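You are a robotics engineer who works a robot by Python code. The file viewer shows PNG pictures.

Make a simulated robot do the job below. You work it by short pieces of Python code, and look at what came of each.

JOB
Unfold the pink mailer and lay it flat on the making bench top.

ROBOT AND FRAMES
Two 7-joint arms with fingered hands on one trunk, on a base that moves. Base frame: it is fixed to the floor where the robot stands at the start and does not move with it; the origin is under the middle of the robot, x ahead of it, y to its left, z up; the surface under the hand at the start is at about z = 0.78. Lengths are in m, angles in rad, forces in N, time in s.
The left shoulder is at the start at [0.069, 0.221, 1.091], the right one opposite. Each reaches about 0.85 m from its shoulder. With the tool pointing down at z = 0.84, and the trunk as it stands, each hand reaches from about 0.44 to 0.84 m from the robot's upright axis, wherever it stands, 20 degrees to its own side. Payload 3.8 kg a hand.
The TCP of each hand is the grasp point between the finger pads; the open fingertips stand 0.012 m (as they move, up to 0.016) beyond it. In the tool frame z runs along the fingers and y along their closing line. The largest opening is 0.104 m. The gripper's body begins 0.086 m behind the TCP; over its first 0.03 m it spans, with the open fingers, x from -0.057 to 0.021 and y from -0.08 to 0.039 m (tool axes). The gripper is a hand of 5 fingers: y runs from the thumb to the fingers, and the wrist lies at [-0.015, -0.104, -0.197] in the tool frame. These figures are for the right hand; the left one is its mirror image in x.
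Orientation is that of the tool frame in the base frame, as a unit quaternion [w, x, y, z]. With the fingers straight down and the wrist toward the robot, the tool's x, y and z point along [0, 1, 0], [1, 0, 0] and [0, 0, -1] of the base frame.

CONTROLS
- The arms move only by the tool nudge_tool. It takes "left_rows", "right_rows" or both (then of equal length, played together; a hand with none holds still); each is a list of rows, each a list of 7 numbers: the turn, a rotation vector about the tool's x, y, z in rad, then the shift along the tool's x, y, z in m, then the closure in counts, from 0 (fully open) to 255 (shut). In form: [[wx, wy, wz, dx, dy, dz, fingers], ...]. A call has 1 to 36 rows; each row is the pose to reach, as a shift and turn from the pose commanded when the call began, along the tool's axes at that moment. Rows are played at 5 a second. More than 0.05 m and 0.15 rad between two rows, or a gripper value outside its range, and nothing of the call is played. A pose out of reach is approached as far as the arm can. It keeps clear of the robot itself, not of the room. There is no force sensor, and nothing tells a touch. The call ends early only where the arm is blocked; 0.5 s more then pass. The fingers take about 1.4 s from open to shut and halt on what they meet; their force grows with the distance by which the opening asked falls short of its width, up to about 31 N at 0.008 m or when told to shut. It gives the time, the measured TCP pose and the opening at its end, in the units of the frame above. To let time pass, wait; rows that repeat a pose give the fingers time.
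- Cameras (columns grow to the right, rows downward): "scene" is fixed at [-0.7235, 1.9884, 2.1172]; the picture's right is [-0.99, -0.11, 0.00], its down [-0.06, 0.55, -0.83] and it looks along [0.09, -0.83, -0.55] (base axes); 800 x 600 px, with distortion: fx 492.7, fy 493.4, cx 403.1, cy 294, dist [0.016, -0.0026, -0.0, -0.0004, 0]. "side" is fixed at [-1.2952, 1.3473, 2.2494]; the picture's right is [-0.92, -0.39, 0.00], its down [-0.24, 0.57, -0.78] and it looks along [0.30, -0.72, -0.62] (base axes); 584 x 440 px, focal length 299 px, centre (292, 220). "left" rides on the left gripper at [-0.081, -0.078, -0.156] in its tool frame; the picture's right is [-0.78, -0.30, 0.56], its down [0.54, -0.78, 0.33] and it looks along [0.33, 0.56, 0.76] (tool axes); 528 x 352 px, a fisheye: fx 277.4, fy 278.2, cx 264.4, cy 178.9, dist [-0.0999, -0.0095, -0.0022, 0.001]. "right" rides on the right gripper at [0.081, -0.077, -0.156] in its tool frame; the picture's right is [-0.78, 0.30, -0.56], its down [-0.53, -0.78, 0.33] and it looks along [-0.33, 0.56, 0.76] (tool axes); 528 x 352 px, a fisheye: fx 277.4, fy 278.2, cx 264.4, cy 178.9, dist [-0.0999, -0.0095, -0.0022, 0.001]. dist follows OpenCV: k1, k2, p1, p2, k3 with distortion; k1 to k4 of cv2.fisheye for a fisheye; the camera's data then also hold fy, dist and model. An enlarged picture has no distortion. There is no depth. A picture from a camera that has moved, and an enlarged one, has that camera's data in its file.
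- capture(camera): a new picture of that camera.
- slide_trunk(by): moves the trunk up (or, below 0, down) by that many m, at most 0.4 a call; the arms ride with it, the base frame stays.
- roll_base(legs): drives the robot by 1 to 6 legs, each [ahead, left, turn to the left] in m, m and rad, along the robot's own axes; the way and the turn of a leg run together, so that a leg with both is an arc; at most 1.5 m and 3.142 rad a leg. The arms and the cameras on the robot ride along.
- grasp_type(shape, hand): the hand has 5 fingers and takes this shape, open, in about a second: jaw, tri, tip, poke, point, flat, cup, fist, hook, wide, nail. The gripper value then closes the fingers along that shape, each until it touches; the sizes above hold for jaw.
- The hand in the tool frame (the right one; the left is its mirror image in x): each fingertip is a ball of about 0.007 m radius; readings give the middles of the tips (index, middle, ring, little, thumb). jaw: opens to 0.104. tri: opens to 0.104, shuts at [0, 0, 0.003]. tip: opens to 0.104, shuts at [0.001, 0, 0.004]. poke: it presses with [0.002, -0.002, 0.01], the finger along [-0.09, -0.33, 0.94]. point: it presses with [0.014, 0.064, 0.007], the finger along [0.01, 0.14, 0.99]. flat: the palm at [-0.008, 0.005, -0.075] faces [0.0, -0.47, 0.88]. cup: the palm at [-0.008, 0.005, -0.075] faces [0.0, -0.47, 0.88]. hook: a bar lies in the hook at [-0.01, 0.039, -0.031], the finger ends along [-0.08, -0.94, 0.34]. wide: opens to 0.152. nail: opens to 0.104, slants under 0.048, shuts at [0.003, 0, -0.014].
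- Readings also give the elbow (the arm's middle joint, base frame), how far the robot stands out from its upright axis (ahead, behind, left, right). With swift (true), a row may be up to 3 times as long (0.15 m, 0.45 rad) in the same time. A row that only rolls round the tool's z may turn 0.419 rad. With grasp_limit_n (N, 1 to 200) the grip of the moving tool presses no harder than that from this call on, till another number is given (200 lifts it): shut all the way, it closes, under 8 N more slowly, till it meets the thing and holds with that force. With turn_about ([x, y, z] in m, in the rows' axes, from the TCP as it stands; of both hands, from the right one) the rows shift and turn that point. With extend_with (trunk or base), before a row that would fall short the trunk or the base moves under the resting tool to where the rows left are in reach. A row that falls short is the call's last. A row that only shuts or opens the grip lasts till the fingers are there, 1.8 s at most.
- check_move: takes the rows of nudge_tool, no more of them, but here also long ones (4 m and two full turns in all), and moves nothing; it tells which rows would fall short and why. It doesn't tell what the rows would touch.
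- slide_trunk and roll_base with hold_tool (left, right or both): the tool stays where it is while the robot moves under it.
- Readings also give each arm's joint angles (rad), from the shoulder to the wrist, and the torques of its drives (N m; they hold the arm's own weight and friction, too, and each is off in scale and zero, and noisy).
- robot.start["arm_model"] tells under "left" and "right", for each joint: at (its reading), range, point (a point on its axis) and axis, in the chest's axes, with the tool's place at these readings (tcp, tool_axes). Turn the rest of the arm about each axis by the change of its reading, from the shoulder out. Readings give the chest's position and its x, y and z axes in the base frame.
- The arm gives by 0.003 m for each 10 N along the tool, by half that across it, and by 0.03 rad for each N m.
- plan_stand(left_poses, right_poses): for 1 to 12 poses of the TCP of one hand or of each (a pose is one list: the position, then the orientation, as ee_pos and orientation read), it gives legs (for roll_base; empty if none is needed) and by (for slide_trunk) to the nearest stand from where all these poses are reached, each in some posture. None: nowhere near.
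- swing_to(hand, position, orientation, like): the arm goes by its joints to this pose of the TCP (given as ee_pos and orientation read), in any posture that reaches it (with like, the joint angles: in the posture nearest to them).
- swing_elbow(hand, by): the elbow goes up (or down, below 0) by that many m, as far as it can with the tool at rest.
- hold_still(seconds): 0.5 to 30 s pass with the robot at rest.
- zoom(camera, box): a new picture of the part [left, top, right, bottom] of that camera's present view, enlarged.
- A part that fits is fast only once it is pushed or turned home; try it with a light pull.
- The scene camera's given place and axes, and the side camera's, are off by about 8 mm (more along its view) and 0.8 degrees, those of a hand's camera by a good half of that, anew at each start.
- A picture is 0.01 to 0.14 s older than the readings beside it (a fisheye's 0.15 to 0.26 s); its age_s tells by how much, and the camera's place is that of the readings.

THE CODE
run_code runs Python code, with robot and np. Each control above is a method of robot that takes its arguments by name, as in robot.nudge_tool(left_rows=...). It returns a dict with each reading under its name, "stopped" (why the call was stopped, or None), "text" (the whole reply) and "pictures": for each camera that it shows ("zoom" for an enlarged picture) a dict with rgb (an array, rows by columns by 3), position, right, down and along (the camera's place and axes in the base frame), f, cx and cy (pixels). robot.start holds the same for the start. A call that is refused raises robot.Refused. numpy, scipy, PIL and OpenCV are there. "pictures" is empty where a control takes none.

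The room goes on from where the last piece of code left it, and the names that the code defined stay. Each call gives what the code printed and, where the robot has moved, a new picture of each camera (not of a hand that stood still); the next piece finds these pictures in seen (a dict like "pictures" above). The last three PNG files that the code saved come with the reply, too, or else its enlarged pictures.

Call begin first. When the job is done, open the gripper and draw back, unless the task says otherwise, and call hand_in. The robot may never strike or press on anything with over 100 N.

Request:
begin()

```text
The code runs in /workdir/runs/start0.
clock: 0.0
left_ee_pos: [0.455, 0.2629, 1.0485]
left_orientation: [-0.001, 0.706, 0.708, 0.0]
left_width: 0.1037
left_shape: jaw
left_fingertips: [[-0.0059, 0.0581, 0.0032], [0.0118, 0.0591, 0.0037], [0.028, 0.0594, 0.0], [0.0429, 0.0562, -0.0191], [-0.0001, -0.059, 0.002]]
left_joint angles: [1.068, 0.916, -0.178, 2.234, 1.082, -2.009, 0.688]
left_joint torques: [8.55, 4.0, 3.43, 0.92, -0.47, 0.5, -0.03]
left_elbow: [0.2291, 0.4481, 0.9953]
right_ee_pos: [0.4871, -0.1004, 1.0807]
right_orientation: [-0.001, 0.707, 0.707, -0.001]
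right_width: 0.1036
right_shape: jaw
right_fingertips: [[0.0053, 0.0581, 0.0033], [-0.0109, 0.0587, 0.0038], [-0.028, 0.0599, -0.0002], [-0.0425, 0.0574, -0.0198], [0.0005, -0.0587, 0.0022]]
right_joint angles: [1.759, 0.675, -0.962, 2.023, -1.979, 1.909, -2.023]
right_joint torques: [12.51, 1.68, 8.05, -1.52, -0.45, -0.39, 0.01]
right_elbow: [0.3153, -0.383, 1.1044]
trunk travel left (down, up): [-0.175, 0.281]
robot x, y, heading: [-0.0029, -0.0008, -0.001]
stands out: [0.563, 0.316, 0.53, 0.458]
chest position: [0.0308, -0.0011, 1.0995]
chest axes: [[0.9785, 0.0, -0.2062], [0.0, 1.0, 0.0], [0.2062, 0.0, 0.9785]]
at 0 s; pictures: scene, right, left, side
```

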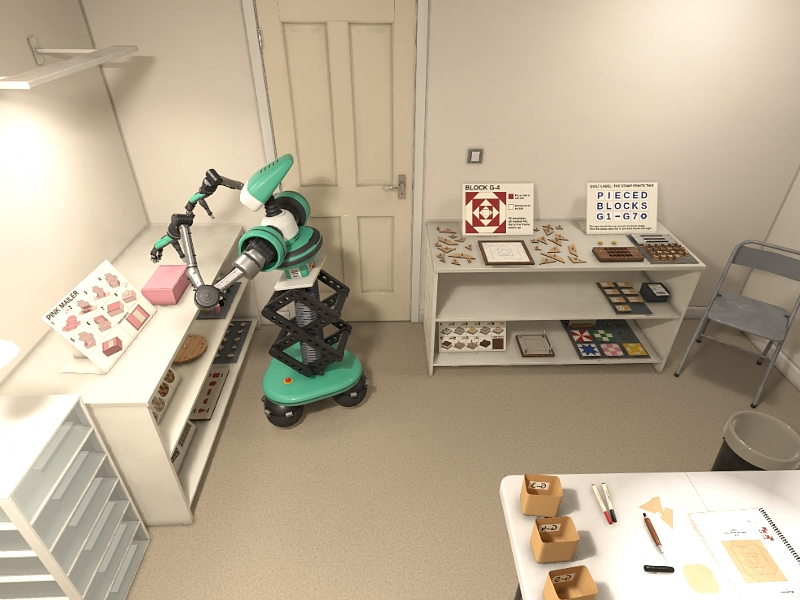

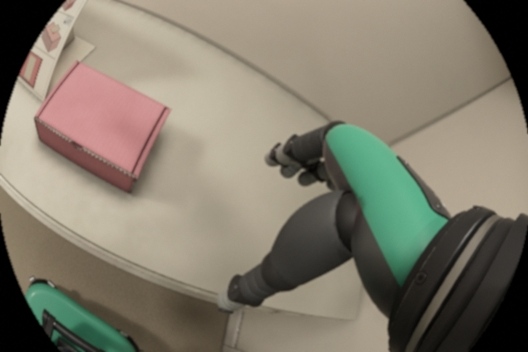

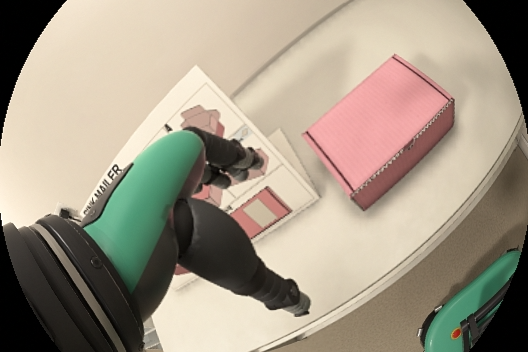

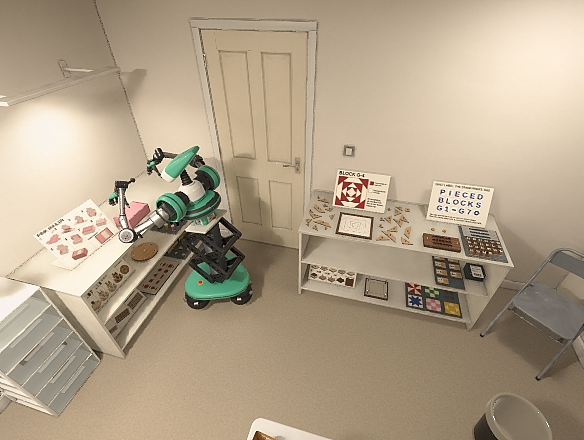

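```python
r=robot.zoom(camera="scene", box=[35,250,175,380])
print(r['pictures'].keys())
from PIL import Image
Image.fromarray(r['pictures']['zoom']['rgb']).save('a.png')
r=robot.zoom(camera="left", box=[290,40,470,220])
Image.fromarray(r['pictures']['zoom']['rgb']).save('b.png')
r=robot.zoom(camera="right", box=[20,45,190,200])
Image.fromarray(r['pictures']['zoom']['rgb']).save('c.png')
print({k:v for k,v in r['pictures']['zoom'].items() if k!='rgb'})
print(robot.start.keys())
print(robot.start['arm_model'])
print({k:v for k,v in robot.start['pictures']['left'].items() if k!='rgb'})
```

```text
dict_keys(['zoom'])
{'position': array([ 0.4107, -0.0171,  1.2365]), 'right': array([ 0.2953, -0.7762,  0.5571]), 'down': array([-0.7777, -0.534 , -0.3318]), 'along': array([ 0.555 , -0.3353, -0.7613]), 'f': 232.0, 'cx': 497.3, 'cy': 497.3, 'age_s': 0.254}
dict_keys(['stopped', 'text', 'clock', 'left_ee_pos', 'left_orientation', 'left_width', 'left_shape', 'left_fingertips', 'left_joint angles', 'left_joint torques', 'left_elbow', 'right_ee_pos', 'right_orientation', 'right_width', 'right_shape', 'right_fingertips', 'right_joint angles', 'right_joint torques', 'right_elbow', 'trunk travel left (down, up)', 'robot x, y, heading', 'stands out', 'chest position', 'chest axes', 'pictures', 'arm_model'])
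{'left': {'at': [1.06744, 0.91543, -0.17855, 2.23455, 1.0828, -2.0087, 0.68696], 'range': [[-1.15192, 2.96706], [-0.40143, 2.56563], [-2.56563, 2.56563], [0.03491, 2.51327], [-2.86234, 2.86234], [-2.00713, 2.00713], [-3.00197, 3.00197]], 'point': [[0.0396, 0.152, 0.0002], [0.0396, 0.2211, 0.0002], [0.0864, 0.2905, -0.0255], [0.2132, 0.4494, -0.0621], [0.2515, 0.4057, 0.0302], [0.2832, 0.2777, 0.2101], [0.3246, 0.2778, 0.1739]], 'axis': [[0.0, -1.0, 0.0], [0.4822, 0.0, 0.8761], [-0.5339, -0.7929, 0.2938], [0.598, -0.5997, -0.5318], [-0.1421, 0.5737, -0.8067], [-0.4164, -0.7739, -0.4771], [-0.753, -0.0004, 0.658]], 'slides': [False, False, False, False, False, False, False], 'tcp': [0.4259, 0.2628, 0.0385], 'tool_axes': [[-0.0011, 1.0, -0.0007], [0.9787, 0.0012, 0.2054], [0.2054, -0.0005, -0.9787]]}, 'right': {'at': [1.75999, 0.67474, -0.96133, 2.02231, -1.97833, 1.90869, -2.02266], 'range': [[-1.15192, 2.96706], [-0.40143, 2.56563], [-2.56563, 2.56563], [0.03491, 2.51327], [-2.86234, 2.86234], [-2.00713, 2.00713], [-3.00197, 3.00197]], 'point': [[0.0396, -0.1521, 0.0002], [0.0396, -0.2211, 0.0002], [0.1068, -0.2759, 0.0131], [0.2753, -0.3846, 0.0626], [0.303, -0.3039, 0.1305], [0.3077, -0.1146, 0.2484], [0.3491, -0.1146, 0.2122]], 'axis': [[0.0, -1.0, 0.0], [0.1884, 0.0, -0.9821], [0.7669, -0.6246, 0.1471], [-0.5056, -0.447, 0.7379], [0.0209, 0.8487, 0.5285], [-0.5914, 0.4367, -0.6779], [0.7535, 0.0001, -0.6574]], 'slides': [False, False, False, False, False, False, False], 'tcp': [0.4505, -0.0996, 0.0769], 'tool_axes': [[-0.0001, 1.0, 0.0001], [0.9785, 0.0001, 0.2062], [0.2062, 0.0001, -0.9785]]}}
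{'position': array([0.3789, 0.1807, 1.2044]), 'right': array([-0.2953, -0.7767, -0.5564]), 'down': array([-0.7777,  0.5338, -0.3323]), 'along': array([ 0.5551,  0.3345, -0.7616]), 'f': 277.4, 'cx': 264.4, 'cy': 178.9, 'fy': 278.2, 'dist': array([-0.0999, -0.0095, -0.0022,  0.001 ]), 'model': 'fisheye', 'age_s': 0.156}
at 0 s; pictures: a.png, b.png, c.png
```

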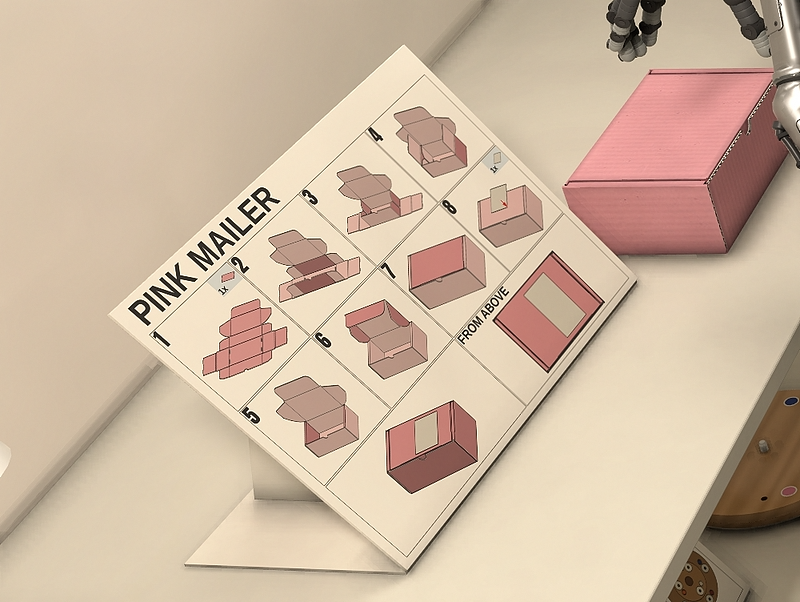

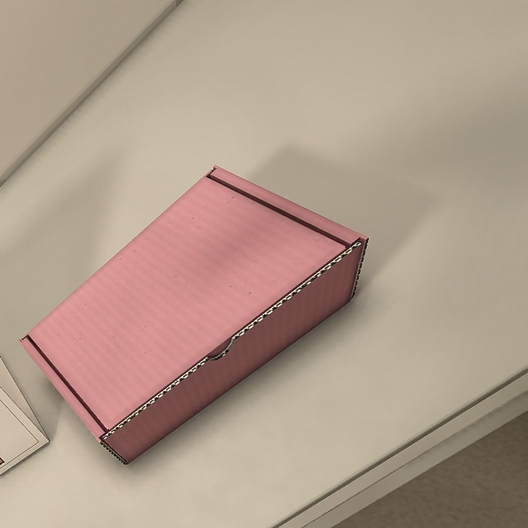

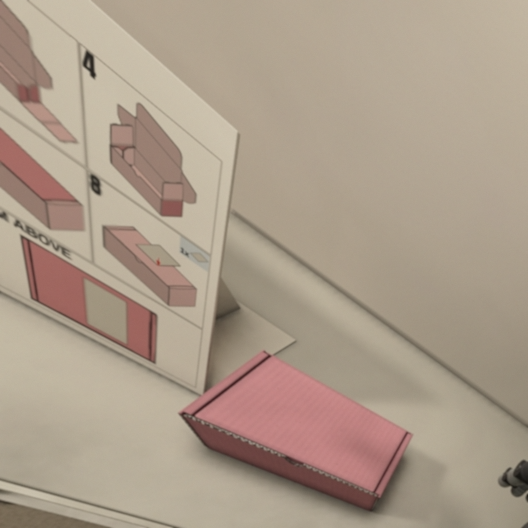

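```python
import cv2
def z(cam,box,name):
    r=robot.zoom(camera=cam, box=box)
    p=r['pictures']['zoom']
    Image.fromarray(p['rgb']).save(name)
    return p
p1=z("scene",[62,283,112,323],'a.png')
p2=z("scene",[90,263,140,303],'b.png')
p3=z("scene",[77,297,127,340],'c.png')
```

```text
at 0 s; pictures: a.png, b.png, c.png
```

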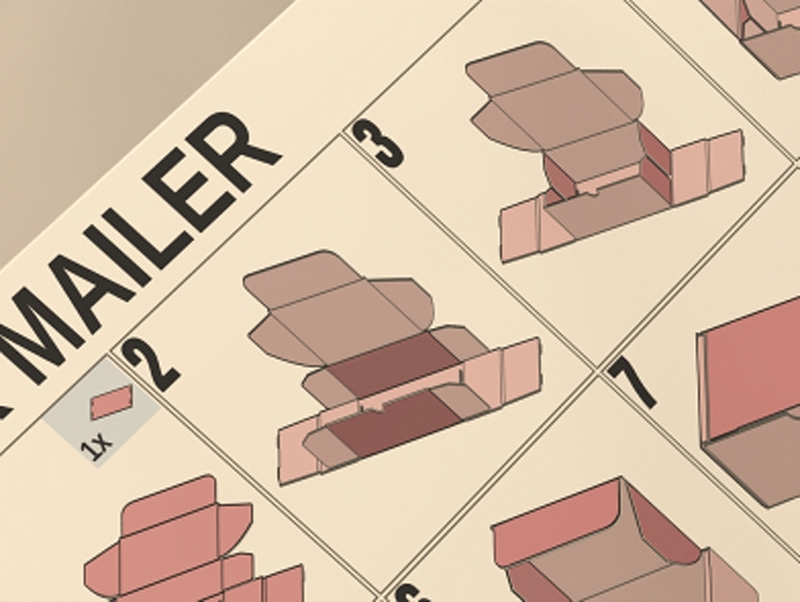

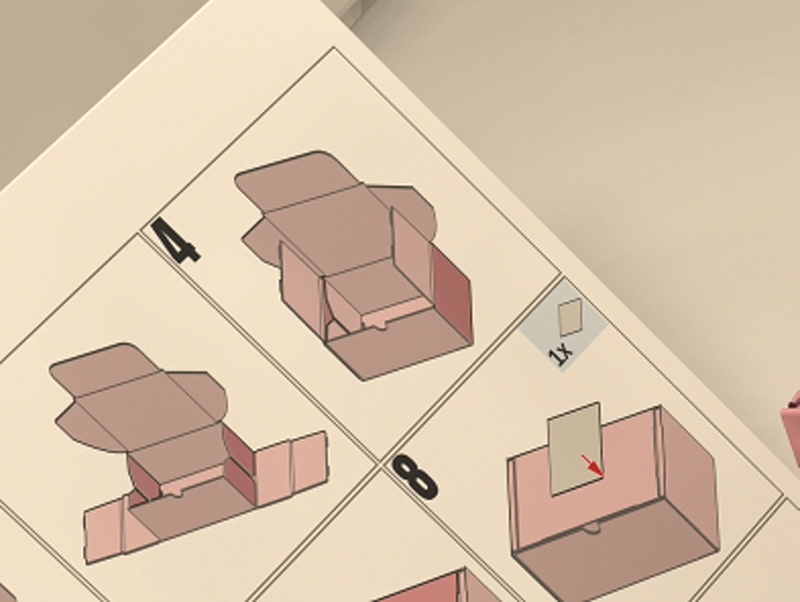

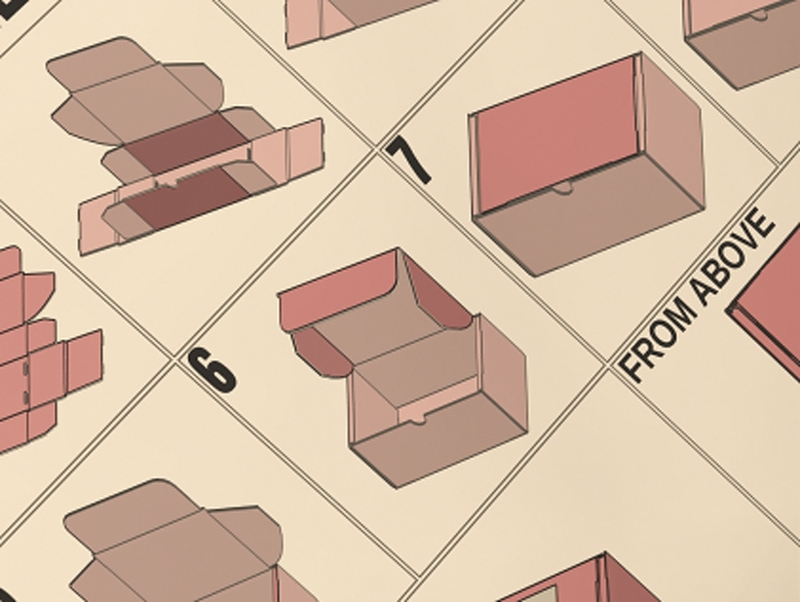

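```python
p1=z("scene",[62,308,92,334],'a.png')
p2=z("scene",[135,255,200,310],'b.png')
p3=z("left",[340,95,460,215],'c.png')
print({k:v for k,v in p3.items() if k!='rgb'})
print(p3['rgb'].shape)
```

```text
{'position': array([0.3789, 0.1807, 1.2044]), 'right': array([-0.2953, -0.7767, -0.5564]), 'down': array([-0.7777,  0.5338, -0.3323]), 'along': array([ 0.5551,  0.3345, -0.7616]), 'f': 735.3, 'cx': -208.0, 'cy': 357.4, 'age_s': 0.156}
(528, 528, 3)
at 0 s; pictures: a.png, b.png, c.png
```

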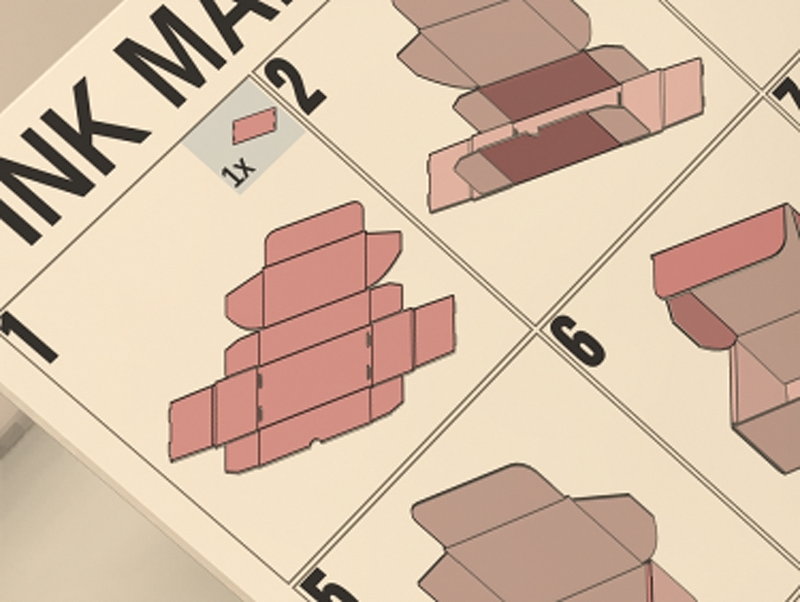

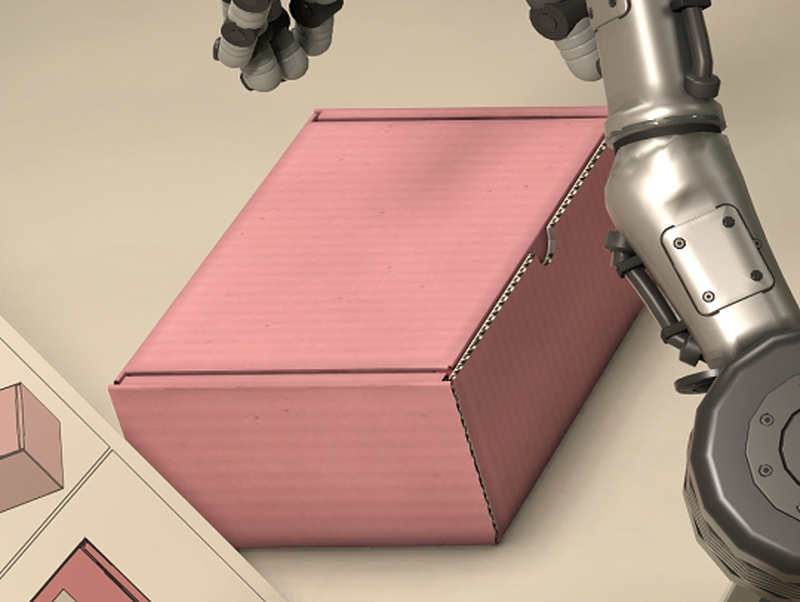

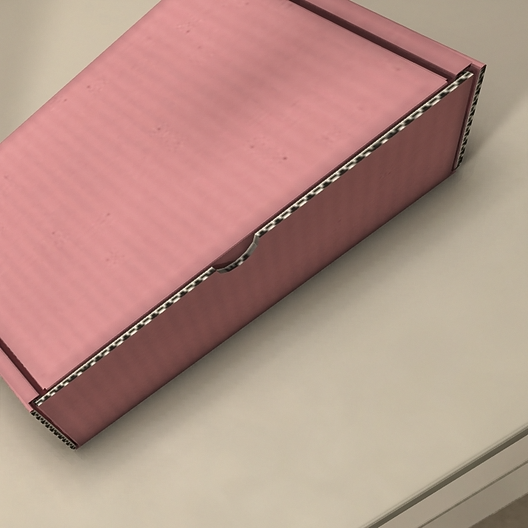

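```python
from scipy.spatial.transform import Rotation as Rot
def camR(p): return np.array([p['right'],p['down'],p['along']],float)
def Kof(p): return np.array([[p['f'],0,p['cx']],[0,p.get('fy',p['f']),p['cy']],[0,0,1.]])
def ray(p,uv):
    uv=np.array(uv,float).reshape(-1,1,2); K=Kof(p)
    if p.get('model')=='fisheye':
        n=cv2.fisheye.undistortPoints(uv,K,np.array(p['dist'],float))
    elif 'dist' in p and p['dist'] is not None:
        n=cv2.undistortPoints(uv,K,np.array(p['dist'],float))
    else:
        n=cv2.undistortPoints(uv,K,None)
    n=n.reshape(-1,2); d=np.c_[n,np.ones(len(n))]@camR(p)
    d/=np.linalg.norm(d,axis=1)[:,None]
    return d[0] if len(d)==1 else d
def proj(p,P):
    P=np.array(P,float).reshape(-1,3); c=(P-p['position'])@camR(p).T; K=Kof(p)
    if p.get('model')=='fisheye':
        r=np.hypot(c[:,0],c[:,1]); th=np.arctan2(r,c[:,2]); k=p['dist']
        td=th*(1+k[0]*th**2+k[1]*th**4+k[2]*th**6+k[3]*th**8)
        s=td/np.maximum(r,1e-9)
        return np.c_[K[0,0]*c[:,0]*s+K[0,2],K[1,1]*c[:,1]*s+K[1,2]]
    d=np.array(p['dist'],float) if 'dist' in p else None
    return cv2.projectPoints(c,np.zeros(3),np.zeros(3),K,d)[0].reshape(-1,2)
def onz(p,uv,zz):
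    d=ray(p,uv); return p['position']+d*(zz-p['position'][2])/d[2]
def tri(obs):
    A=np.zeros((3,3)); b=np.zeros(3)
    for p,uv in obs:
        d=ray(p,uv); M=np.eye(3)-np.outer(d,d); A+=M; b+=M@p['position']
    X=np.linalg.solve(A,b)
    return X,[float(np.linalg.norm(np.cross(X-p['position'],ray(p,uv)))) for p,uv in obs]
np.set_printoptions(precision=4,suppress=True)
S=robot.start['pictures']
L,Rr,Sc=S['left'],S['right'],S['scene']
for nm,l,r_ in [('FL top',(350,197),(35,118)),('FR top',(455,99),(134,177)),('BR top',(395,54),(171,108)),('BL top',(302,134),(78,61)),('FL bot',(364,211),(39,139)),('FR bot',(454,127),(130,192))]:
    print(nm,tri([(L,l),(Rr,r_)]))
for nm,uv in [('FL top',(451,380)),('BL top',(109,386)),('BR top',(315,109))]:
    print(nm,onz(p2,uv,0.86))
print(onz(p2,(498,544),0.78))
for uv in [(150,400),(75,402),(241,224),(148,224),(0,385),(55,333),(60,373),(106,375),(157,312),(108,261),(43,318)]:
    print(uv,onz(Sc,uv,0.78))
```

```text
FL top (array([0.525 , 0.2237, 0.8632]), [0.0019357372860887136, 0.0019357372860887884])
FR top (array([0.5465, 0.0077, 0.8781]), [0.002863396649872263, 0.002863396649872458])
BR top (array([0.6862, 0.0229, 0.8691]), [0.002561531012400412, 0.002561531012400693])
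BL top (array([0.6629, 0.2424, 0.8607]), [0.0018348631708162135, 0.0018348631708161335])
FL bot (array([0.521 , 0.2225, 0.7961]), [0.002857394988513964, 0.0028573949885138945])
FR bot (array([0.5513, 0.006 , 0.7914]), [0.004673966115361238, 0.0046739661153613185])
FL top [0.5494 0.1808 0.86  ]
BL top [0.6917 0.2005 0.86  ]
BR top [ 0.7245 -0.0311  0.86  ]
[0.5461 0.1877 0.78  ]
(150, 400) [0.3441 0.7854 0.78  ]
(75, 402) [0.6108 0.8223 0.78  ]
(241, 224) [ 0.5758 -0.6939  0.78  ]
(148, 224) [ 1.1464 -0.631   0.78  ]
(0, 385) [0.95  0.768 0.78 ]
(55, 333) [0.9643 0.4482 0.78  ]
(60, 373) [0.7704 0.6831 0.78  ]
(106, 375) [0.5853 0.6757 0.78  ]
(157, 312) [0.6073 0.2533 0.78  ]
(108, 261) [ 1.1148 -0.1699  0.78  ]
(43, 318) [1.0934 0.3511 0.78  ]
at 0 s; pictures: none, as the robot has not moved
```

```python
def ortho(p,zz=0.78,xr=(0.25,1.25),yr=(-0.8,0.9),res=0.002,grid=0.1):
    xs=np.arange(xr[1],xr[0],-res); ys=np.arange(yr[1],yr[0],-res)
    X,Y=np.meshgrid(xs,ys,indexing='ij')
    P=np.c_[X.ravel(),Y.ravel(),np.full(X.size,zz)]
    uv=proj(p,P).astype(np.float32).reshape(X.shape+(2,))
    c=((P-p['position'])@camR(p).T)[:,2].reshape(X.shape)
    uv[c<0.01]=-1
    im=cv2.remap(np.ascontiguousarray(p['rgb']),uv[...,0],uv[...,1],cv2.INTER_LINEAR)
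    if grid:
        ov=im.copy()
        for x in np.arange(np.ceil(xr[0]/grid)*grid,xr[1],grid):
            r=int(round((xr[1]-x)/res)); cv2.line(ov,(0,r),(im.shape[1],r),(0,0,255),1); cv2.putText(im,'%.2f'%x,(2,r-2),0,0.35,(0,0,255),1)
        for y in np.arange(np.ceil(yr[0]/grid)*grid,yr[1],grid):
            cc=int(round((yr[1]-y)/res)); cv2.line(ov,(cc,0),(cc,im.shape[0]),(0,0,255),1); cv2.putText(im,'%.2f'%y,(cc+2,10),0,0.35,(0,0,255),1)
        im=cv2.addWeighted(im,0.7,ov,0.3,0)
    return im
def save(im,n): Image.fromarray(im).save(n)
save(ortho(L),'a.png'); save(ortho(Rr),'b.png')
pz=robot.zoom(camera='scene',box=[0,200,280,410])['pictures']['zoom']
save(ortho(pz),'c.png')
```

```text
at 0 s; pictures: a.png, b.png, c.png
```

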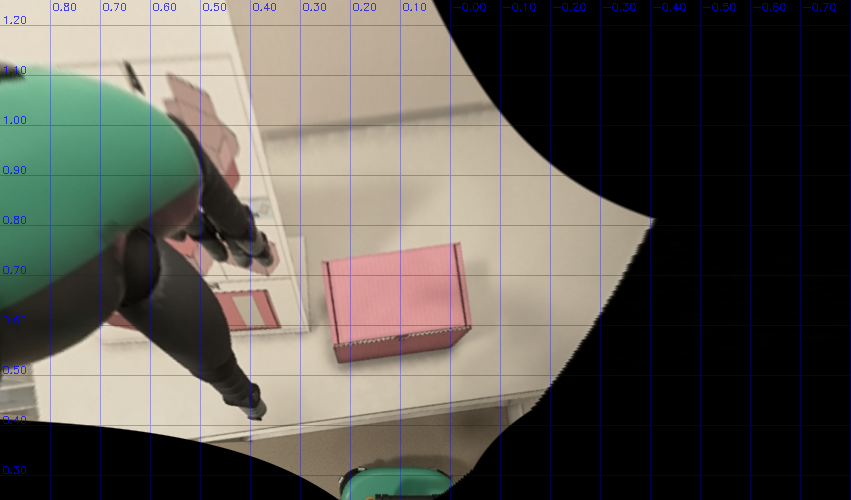

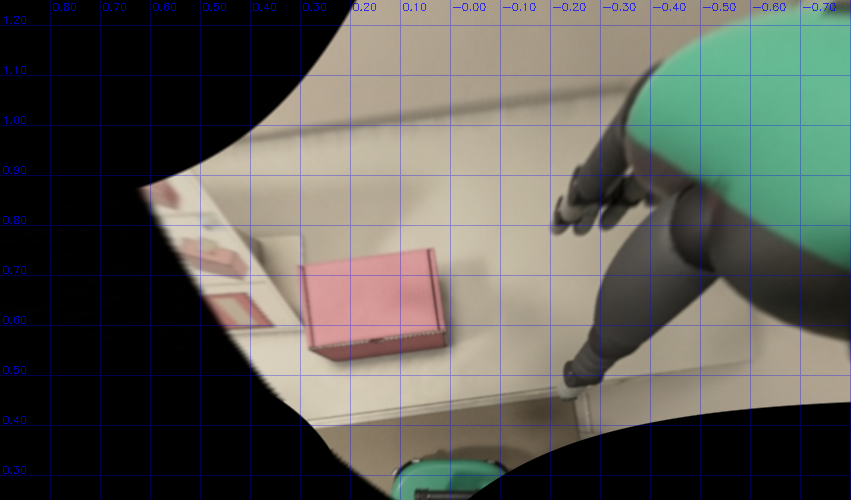

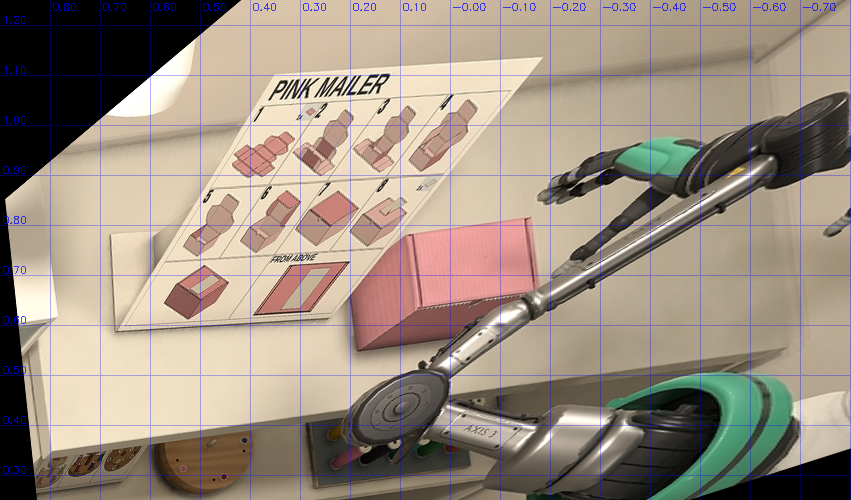

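```python
import time
def q2R(q): return Rot.from_quat([q[1],q[2],q[3],q[0]]).as_matrix()
def R2q(R):
    q=Rot.from_matrix(R).as_quat(); return [float(q[3]),float(q[0]),float(q[1]),float(q[2])]
ST={'r':robot.start}
CMD={}
def meas(h,r=None):
    r=r or ST['r']; return np.array(r[h+'_ee_pos'],float),q2R(r[h+'_orientation'])
def sync(h):
    p,R=meas(h); CMD[h]=[p,R,CMD[h][2] if h in CMD else 0]
for h in ('left','right'): sync(h)
def upd(r):
    if 'left_ee_pos' in r: ST['r']=r
    return r
def tips(h):
    p,R=meas(h); return p+np.array(ST['r'][h+'_fingertips'])@R.T
def shape(h,s):
    r=upd(robot.grasp_type(shape=s,hand=h)); CMD[h][2]=0; return r
r=shape('left','nail'); print(r['text'])
p=z('scene',[135,200,215,275],'a.png')
r=shape('left','poke'); print(r['left_fingertips'],r['left_width'])
p=z('scene',[135,200,215,275],'b.png')
r=shape('left','point'); print(r['left_fingertips'],r['left_width'])
p=z('scene',[135,200,215,275],'c.png')
```

```text
clock: 0.9
left_ee_pos: [0.4549, 0.2629, 1.0486]
left_orientation: [-0.001, 0.706, 0.708, 0.0]
left_width: 0.1034
left_shape: nail
left_fingertips: [[0.0006, 0.0582, 0.0024], [0.0089, -0.0034, -0.0417], [0.0246, -0.0082, -0.05], [0.0365, -0.009, -0.0557], [-0.0001, -0.059, 0.002]]
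left_joint angles: [1.068, 0.916, -0.178, 2.234, 1.082, -2.009, 0.688]
left_joint torques: [8.88, 3.72, 3.34, 0.99, -0.49, 0.53, -0.04]
left_elbow: [0.2291, 0.4481, 0.9953]
right_ee_pos: [0.4871, -0.1004, 1.0808]
right_orientation: [-0.001, 0.707, 0.707, -0.001]
right_width: 0.1036
right_shape: jaw
right_fingertips: [[0.0053, 0.0581, 0.0033], [-0.0109, 0.0587, 0.0038], [-0.028, 0.0599, -0.0002], [-0.0425, 0.0574, -0.0198], [0.0005, -0.0587, 0.0022]]
right_joint angles: [1.759, 0.674, -0.962, 2.023, -1.979, 1.909, -2.023]
right_joint torques: [12.41, 1.62, 7.69, -1.37, -0.48, -0.46, -0.01]
right_elbow: [0.3153, -0.383, 1.1044]
trunk travel left (down, up): [-0.175, 0.281]
robot x, y, heading: [-0.0029, -0.0008, -0.001]
stands out: [0.563, 0.316, 0.53, 0.458]
chest position: [0.0308, -0.0011, 1.0995]
chest axes: [[0.9785, 0.0, -0.2061], [0.0, 1.0, 0.0], [0.2061, 0.0, 0.9785]]
[[-0.0019, 0.0047, 0.0038], [0.0091, -0.0031, -0.0421], [0.0258, -0.0071, -0.0529], [0.0371, -0.0081, -0.057], [-0.0113, -0.0014, -0.0376]] 0.0001
[[-0.0139, 0.0649, -0.0009], [0.0088, -0.0083, -0.0518], [0.0245, -0.0097, -0.0588], [0.0379, -0.0096, -0.0632], [-0.0189, 0.0334, -0.0272]] 0.0001
at 4 s; pictures: scene, left, side, a.png, b.png, c.png
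```

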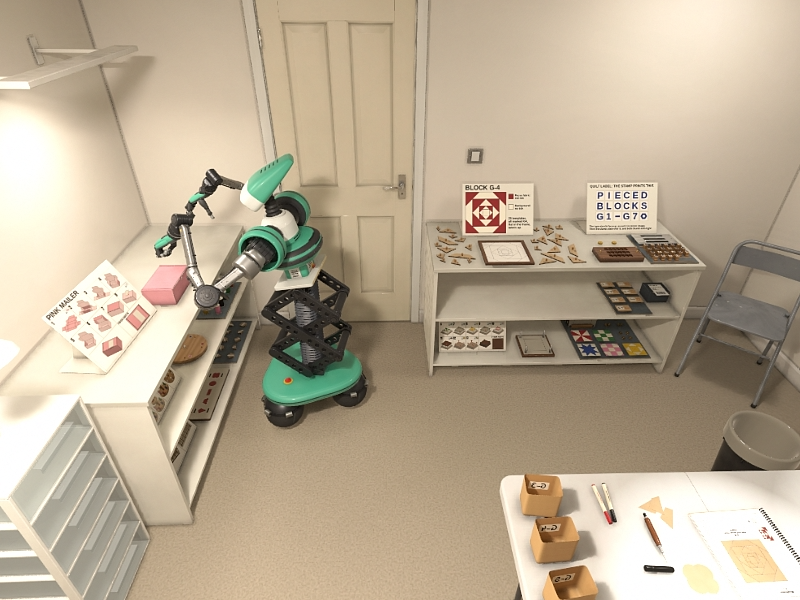

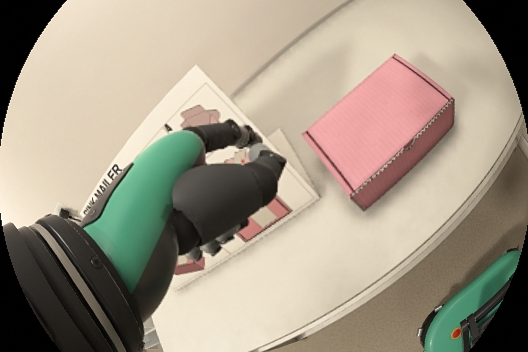

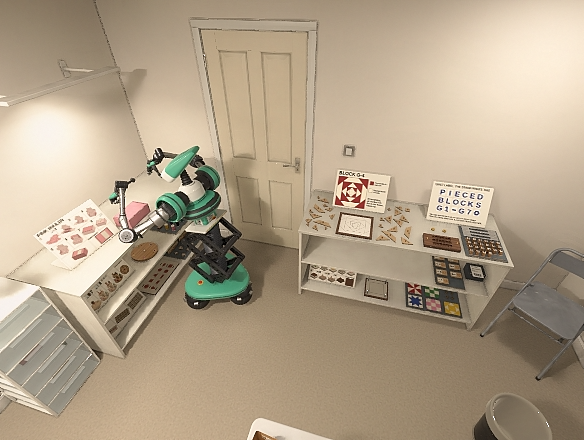

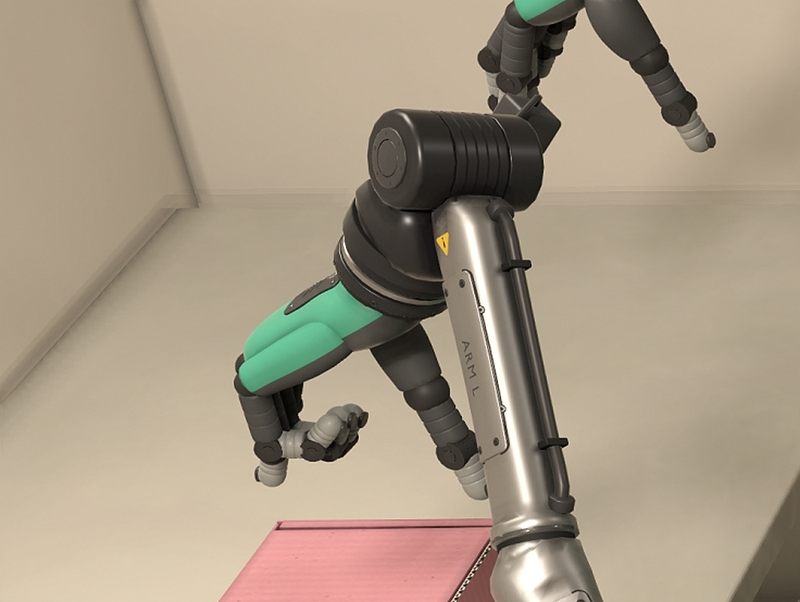

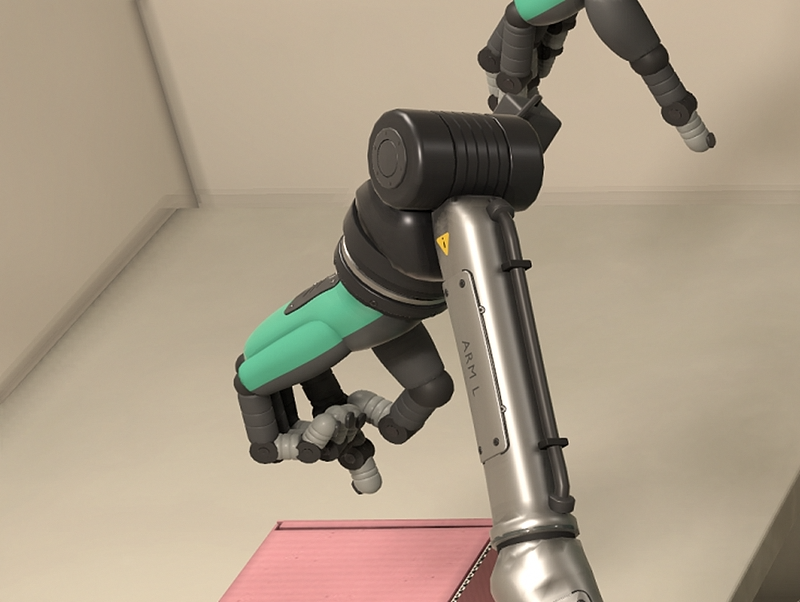

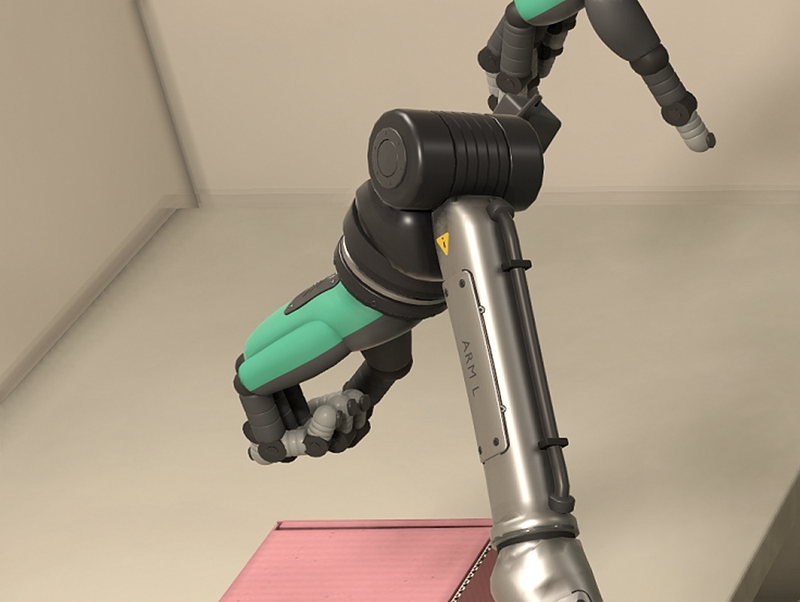

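```python
from scipy.spatial.transform import Slerp
def interp(a,b,n):
    out=[]
    w=Rot.from_matrix(a[1].T@b[1]).as_rotvec()
    for i in range(1,n+1):
        t=i/n
        out.append([a[0]+(b[0]-a[0])*t, a[1]@Rot.from_rotvec(w*t).as_matrix(), a[2]+(b[2]-a[2])*t])
    return out
def nsteps(a,b,ds,dr):
    return int(max(1,np.ceil(np.linalg.norm(b[0]-a[0])/ds-1e-6),np.ceil(np.linalg.norm(Rot.from_matrix(a[1].T@b[1]).as_rotvec())/dr-1e-6)))
def rows_from(c,path):
    return [[float(x) for x in list(Rot.from_matrix(c[1].T@w[1]).as_rotvec())+list(c[1].T@(w[0]-c[0]))]+[int(round(w[2]))] for w in path]
def fill(h,wps):
    out=[]; c=CMD[h]
    for w in wps:
        w=list(w)+[None]*(3-len(w))
        c=[np.array(w[0],float) if w[0] is not None else c[0], w[1] if w[1] is not None else c[1], w[2] if w[2] is not None else c[2]]
        out.append(c)
    return out
def plan(left,right,ds,dr):
    W={h:fill(h,w) for h,w in (('left',left),('right',right)) if w}
    n=max(len(w) for w in W.values())
    for h in W: W[h]+= [W[h][-1]]*(n-len(W[h]))
    paths={h:[] for h in W}; cur={h:CMD[h] for h in W}
    for i in range(n):
        k=max(nsteps(cur[h],W[h][i],ds,dr) for h in W)
        for h in W:
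            paths[h]+=interp(cur[h],W[h][i],k); cur[h]=W[h][i]
    return paths
def err(h):
    p,R=meas(h); return (p-CMD[h][0])*1000, np.degrees(Rot.from_matrix(R@CMD[h][1].T).as_rotvec())
def go(left=None,right=None,ds=0.025,dr=0.1,quiet=False,**kw):
    paths=plan(left,right,ds,dr)
    N=len(next(iter(paths.values())))
    for s in range(0,N,36):
        args={h+'_rows':rows_from(CMD[h],paths[h][s:s+36]) for h in paths}
        r=upd(robot.nudge_tool(**args,**kw))
        for h in paths: CMD[h]=list(paths[h][s:s+36][-1])
        if r['stopped']:
            print('STOPPED',r['stopped']); print(r['text'][:600])
            for h in paths: print(h,'err',*err(h)); sync(h)
            return r
    if not quiet:
        for h in paths: print(h,'p',meas(h)[0],'err mm/deg',*[np.round(e,1) for e in err(h)],'w',r[h+'_width'])
    return r
def chk(left=None,right=None):
    W={h:fill(h,w) for h,w in (('left',left),('right',right)) if w}
    r=robot.check_move(**{h+'_rows':rows_from(CMD[h],W[h]) for h in W})
    print(r['text']); return r
def roll(legs,**kw):
    r=upd(robot.roll_base(legs=legs,**kw)); sync('left'); sync('right'); print(r['stopped'],r['robot x, y, heading']); return r
R0=np.array([[0,1,0],[1,0,0],[0,0,-1.]]).T
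def Rz(a): return Rot.from_euler('z',a,degrees=True).as_matrix()
def Ry(a): return Rot.from_euler('y',a,degrees=True).as_matrix()
def Rx(a): return Rot.from_euler('x',a,degrees=True).as_matrix()
shape('left','nail')
r=roll([[0.0,-0.06,0.135]])
print(r['text'])
```

```text
None [0.0066, -0.0566, 0.132]
clock: 6.6
left_ee_pos: [0.4201, 0.2635, 1.0483]
left_orientation: [0.001, 0.657, 0.754, -0.002]
left_width: 0.095
left_shape: nail
left_fingertips: [[0.0005, 0.0559, 0.0031], [0.0088, -0.0042, -0.0489], [0.0239, -0.0073, -0.055], [0.0366, -0.0077, -0.062], [-0.0007, -0.0592, 0.0019]]
left_joint angles: [1.066, 0.916, -0.178, 2.234, 1.084, -2.009, 0.686]
left_joint torques: [8.3, 3.81, 3.31, 0.58, -0.44, 0.52, -0.01]
left_elbow: [0.1668, 0.4184, 0.996]
right_ee_pos: [0.5012, -0.092, 1.0808]
right_orientation: [0.0, 0.657, 0.754, 0.0]
right_width: 0.1036
right_shape: jaw
right_fingertips: [[0.0053, 0.0581, 0.0033], [-0.0109, 0.0587, 0.0038], [-0.028, 0.0599, -0.0002], [-0.0425, 0.0574, -0.0198], [0.0005, -0.0587, 0.0022]]
right_joint angles: [1.759, 0.675, -0.962, 2.023, -1.977, 1.908, -2.023]
right_joint torques: [12.06, 1.47, 7.88, -1.42, -0.51, -0.39, -0.02]
right_elbow: [0.366, -0.3973, 1.1012]
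trunk travel left (down, up): [-0.175, 0.281]
robot x, y, heading: [0.0066, -0.0566, 0.132]
stands out: [0.563, 0.333, 0.53, 0.457]
chest position: [0.0345, -0.0547, 1.0985]
chest axes: [[0.9694, 0.1327, -0.2063], [-0.1358, 0.9907, -0.0008], [0.2043, 0.0288, 0.9785]]
at 7 s; pictures: scene, right, left, side
```

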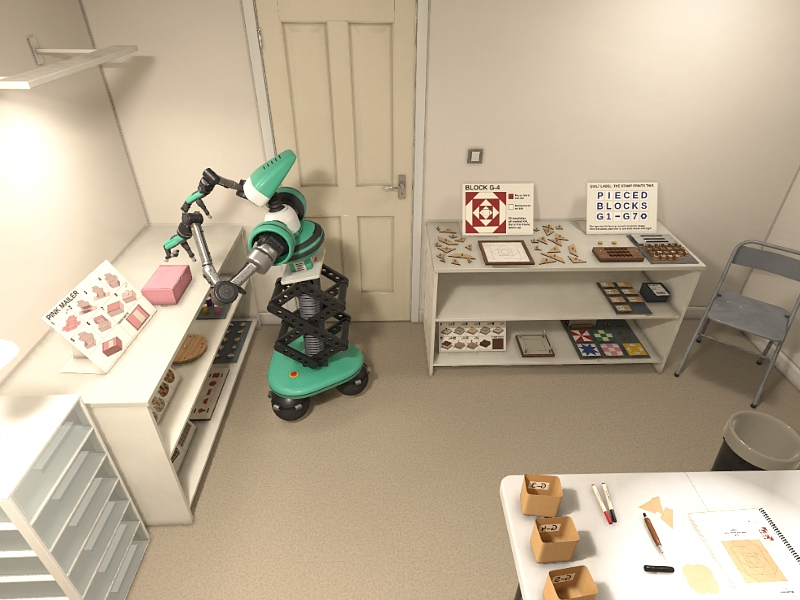

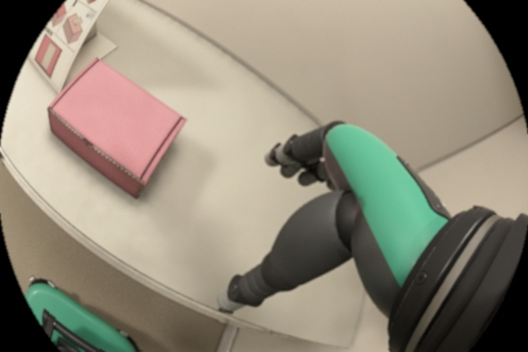

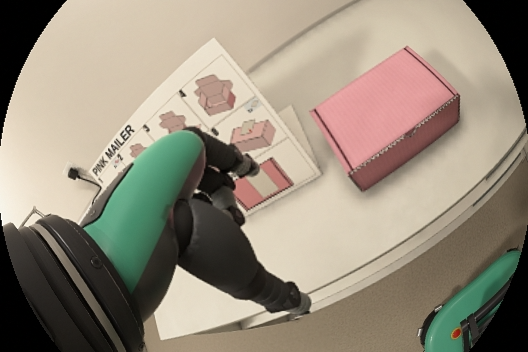

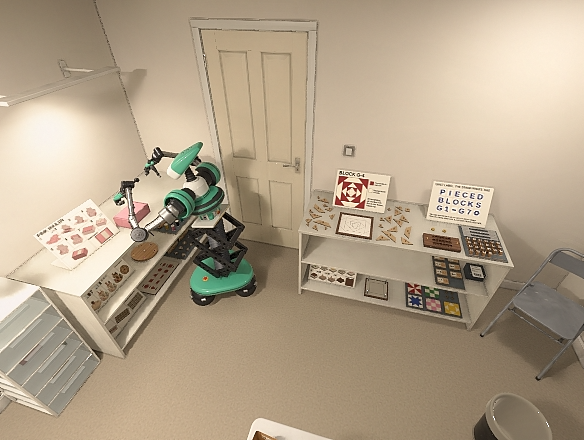

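```python
TH=0.135
RW=Rot.from_euler('z',TH).as_matrix()
def meas(h,r=None):
    r=r or ST['r']; return RW.T@np.array(r[h+'_ee_pos'],float),RW.T@q2R(r[h+'_orientation'])
for h in ('left','right'): sync(h)
CAL={}
def toW(p,cam,cal=True):
    q=dict(p)
    for k in ('position','right','down','along'): q[k]=RW.T@np.array(p[k],float)
    q['cam']=cam; q['raw']={k:q[k].copy() for k in ('position','right','down','along')}
    if cal and cam in CAL: q=applycal(q,CAL[cam])
    return q
def applycal(q,c):
    q=dict(q); raw=q['raw']; C=np.array([raw['right'],raw['down'],raw['along']])
    q['position']=raw['position']+C.T@c[:3]
    C2=(C.T@Rot.from_rotvec(c[3:6]).as_matrix()).T
    q['right'],q['down'],q['along']=C2
    return q
def cap(cam):
    r=robot.capture(camera=cam); return toW(r['pictures'][cam],cam)
def zm(cam,box,name=None):
    r=robot.zoom(camera=cam,box=[int(b) for b in box]); p=toW(r['pictures']['zoom'],cam)
    if name: save(p['rgb'],name)
    return p
SZ={'left':(528,352),'right':(528,352),'scene':(800,600),'side':(584,440)}
def zat(cam,P,name=None,pad=10,full=None,minsz=0):
    f=full or cap(cam); uv=proj(f,P); lo=uv.min(0)-pad; hi=uv.max(0)+pad
    c=(lo+hi)/2; hs=np.maximum((hi-lo)/2,minsz/2); lo=c-hs; hi=c+hs
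    w,hh=SZ[cam]
    return zm(cam,[max(0,lo[0]),max(0,lo[1]),min(w,hi[0]),min(hh,hi[1])],name)
def cub(cx,cy,yaw,D,Wd,z0,z1):
    P=np.array([[sx*D/2,sy*Wd/2,0] for sx in(-1,1) for sy in(-1,1)])@Rz(yaw).T+[cx,cy,0]
    return np.r_[P+[0,0,z0],P+[0,0,z1]]
B0=cub(0.616,0.042,0,0.14,0.22,0.78,0.865)
print(meas('left'),meas('right'))
shape('right','nail')
views=[]
def grab(h):
    robot.hold_still(seconds=0.5)
    f=cap(h); p=zat(h,B0,full=f); views.append((h,f,p,tips(h)))
grab('left'); grab('right')
chk(left=[((0.50,0.15,0.97),R0),((0.52,0.13,0.95),Rz(-30)@R0),((0.48,0.12,0.92),Ry(-30)@R0),((0.58,0.13,1.0),Rz(-60)@R0)])
chk(right=[((0.50,-0.10,0.97),R0),((0.52,-0.08,0.95),Rz(30)@R0),((0.48,-0.07,0.92),Ry(-30)@R0),((0.58,-0.08,1.0),Rz(60)@R0)])
```

```text
(array([0.4517, 0.2046, 1.0483]), array([[-0.0023,  1.    , -0.0017],
       [ 1.    ,  0.0023, -0.0041],
       [-0.0041, -0.0017, -1.    ]])) (array([ 0.4843, -0.1586,  1.0808]), array([[-0.0023,  1.    ,  0.    ],
       [ 1.    ,  0.0023,  0.    ],
       [ 0.    ,  0.    , -1.    ]]))
left hand would fall short: row 3 (row 3: joint 4 at its end (1 is at the shoulder); short by 0.011 m and 0.14 rad; another posture of the arm reaches the last pose; with extend_with the robot looks for a place from which the rows are in reach)
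left fingertips at the last pose, as now bent (base frame): [[0.591, 0.16, 0.997], [0.561, 0.214, 1.048], [0.57, 0.226, 1.055], [0.58, 0.234, 1.062], [0.519, 0.251, 0.999]]
right hand would fall short: row 4 (row 4: joint 7 at its end (1 is at the shoulder); short by 0.017 m and 0.157 rad; another posture of the arm reaches the last pose; with extend_with the robot looks for a place from which the rows are in reach)
right fingertips at the last pose, as now bent (base frame): [[0.606, 0.051, 0.999], [0.591, -0.009, 1.048], [0.605, -0.018, 1.056], [0.614, -0.024, 1.062], [0.562, -0.058, 0.999]]
at 15 s; pictures: scene, right, side, 025_zoom.png, 028_zoom.png
```

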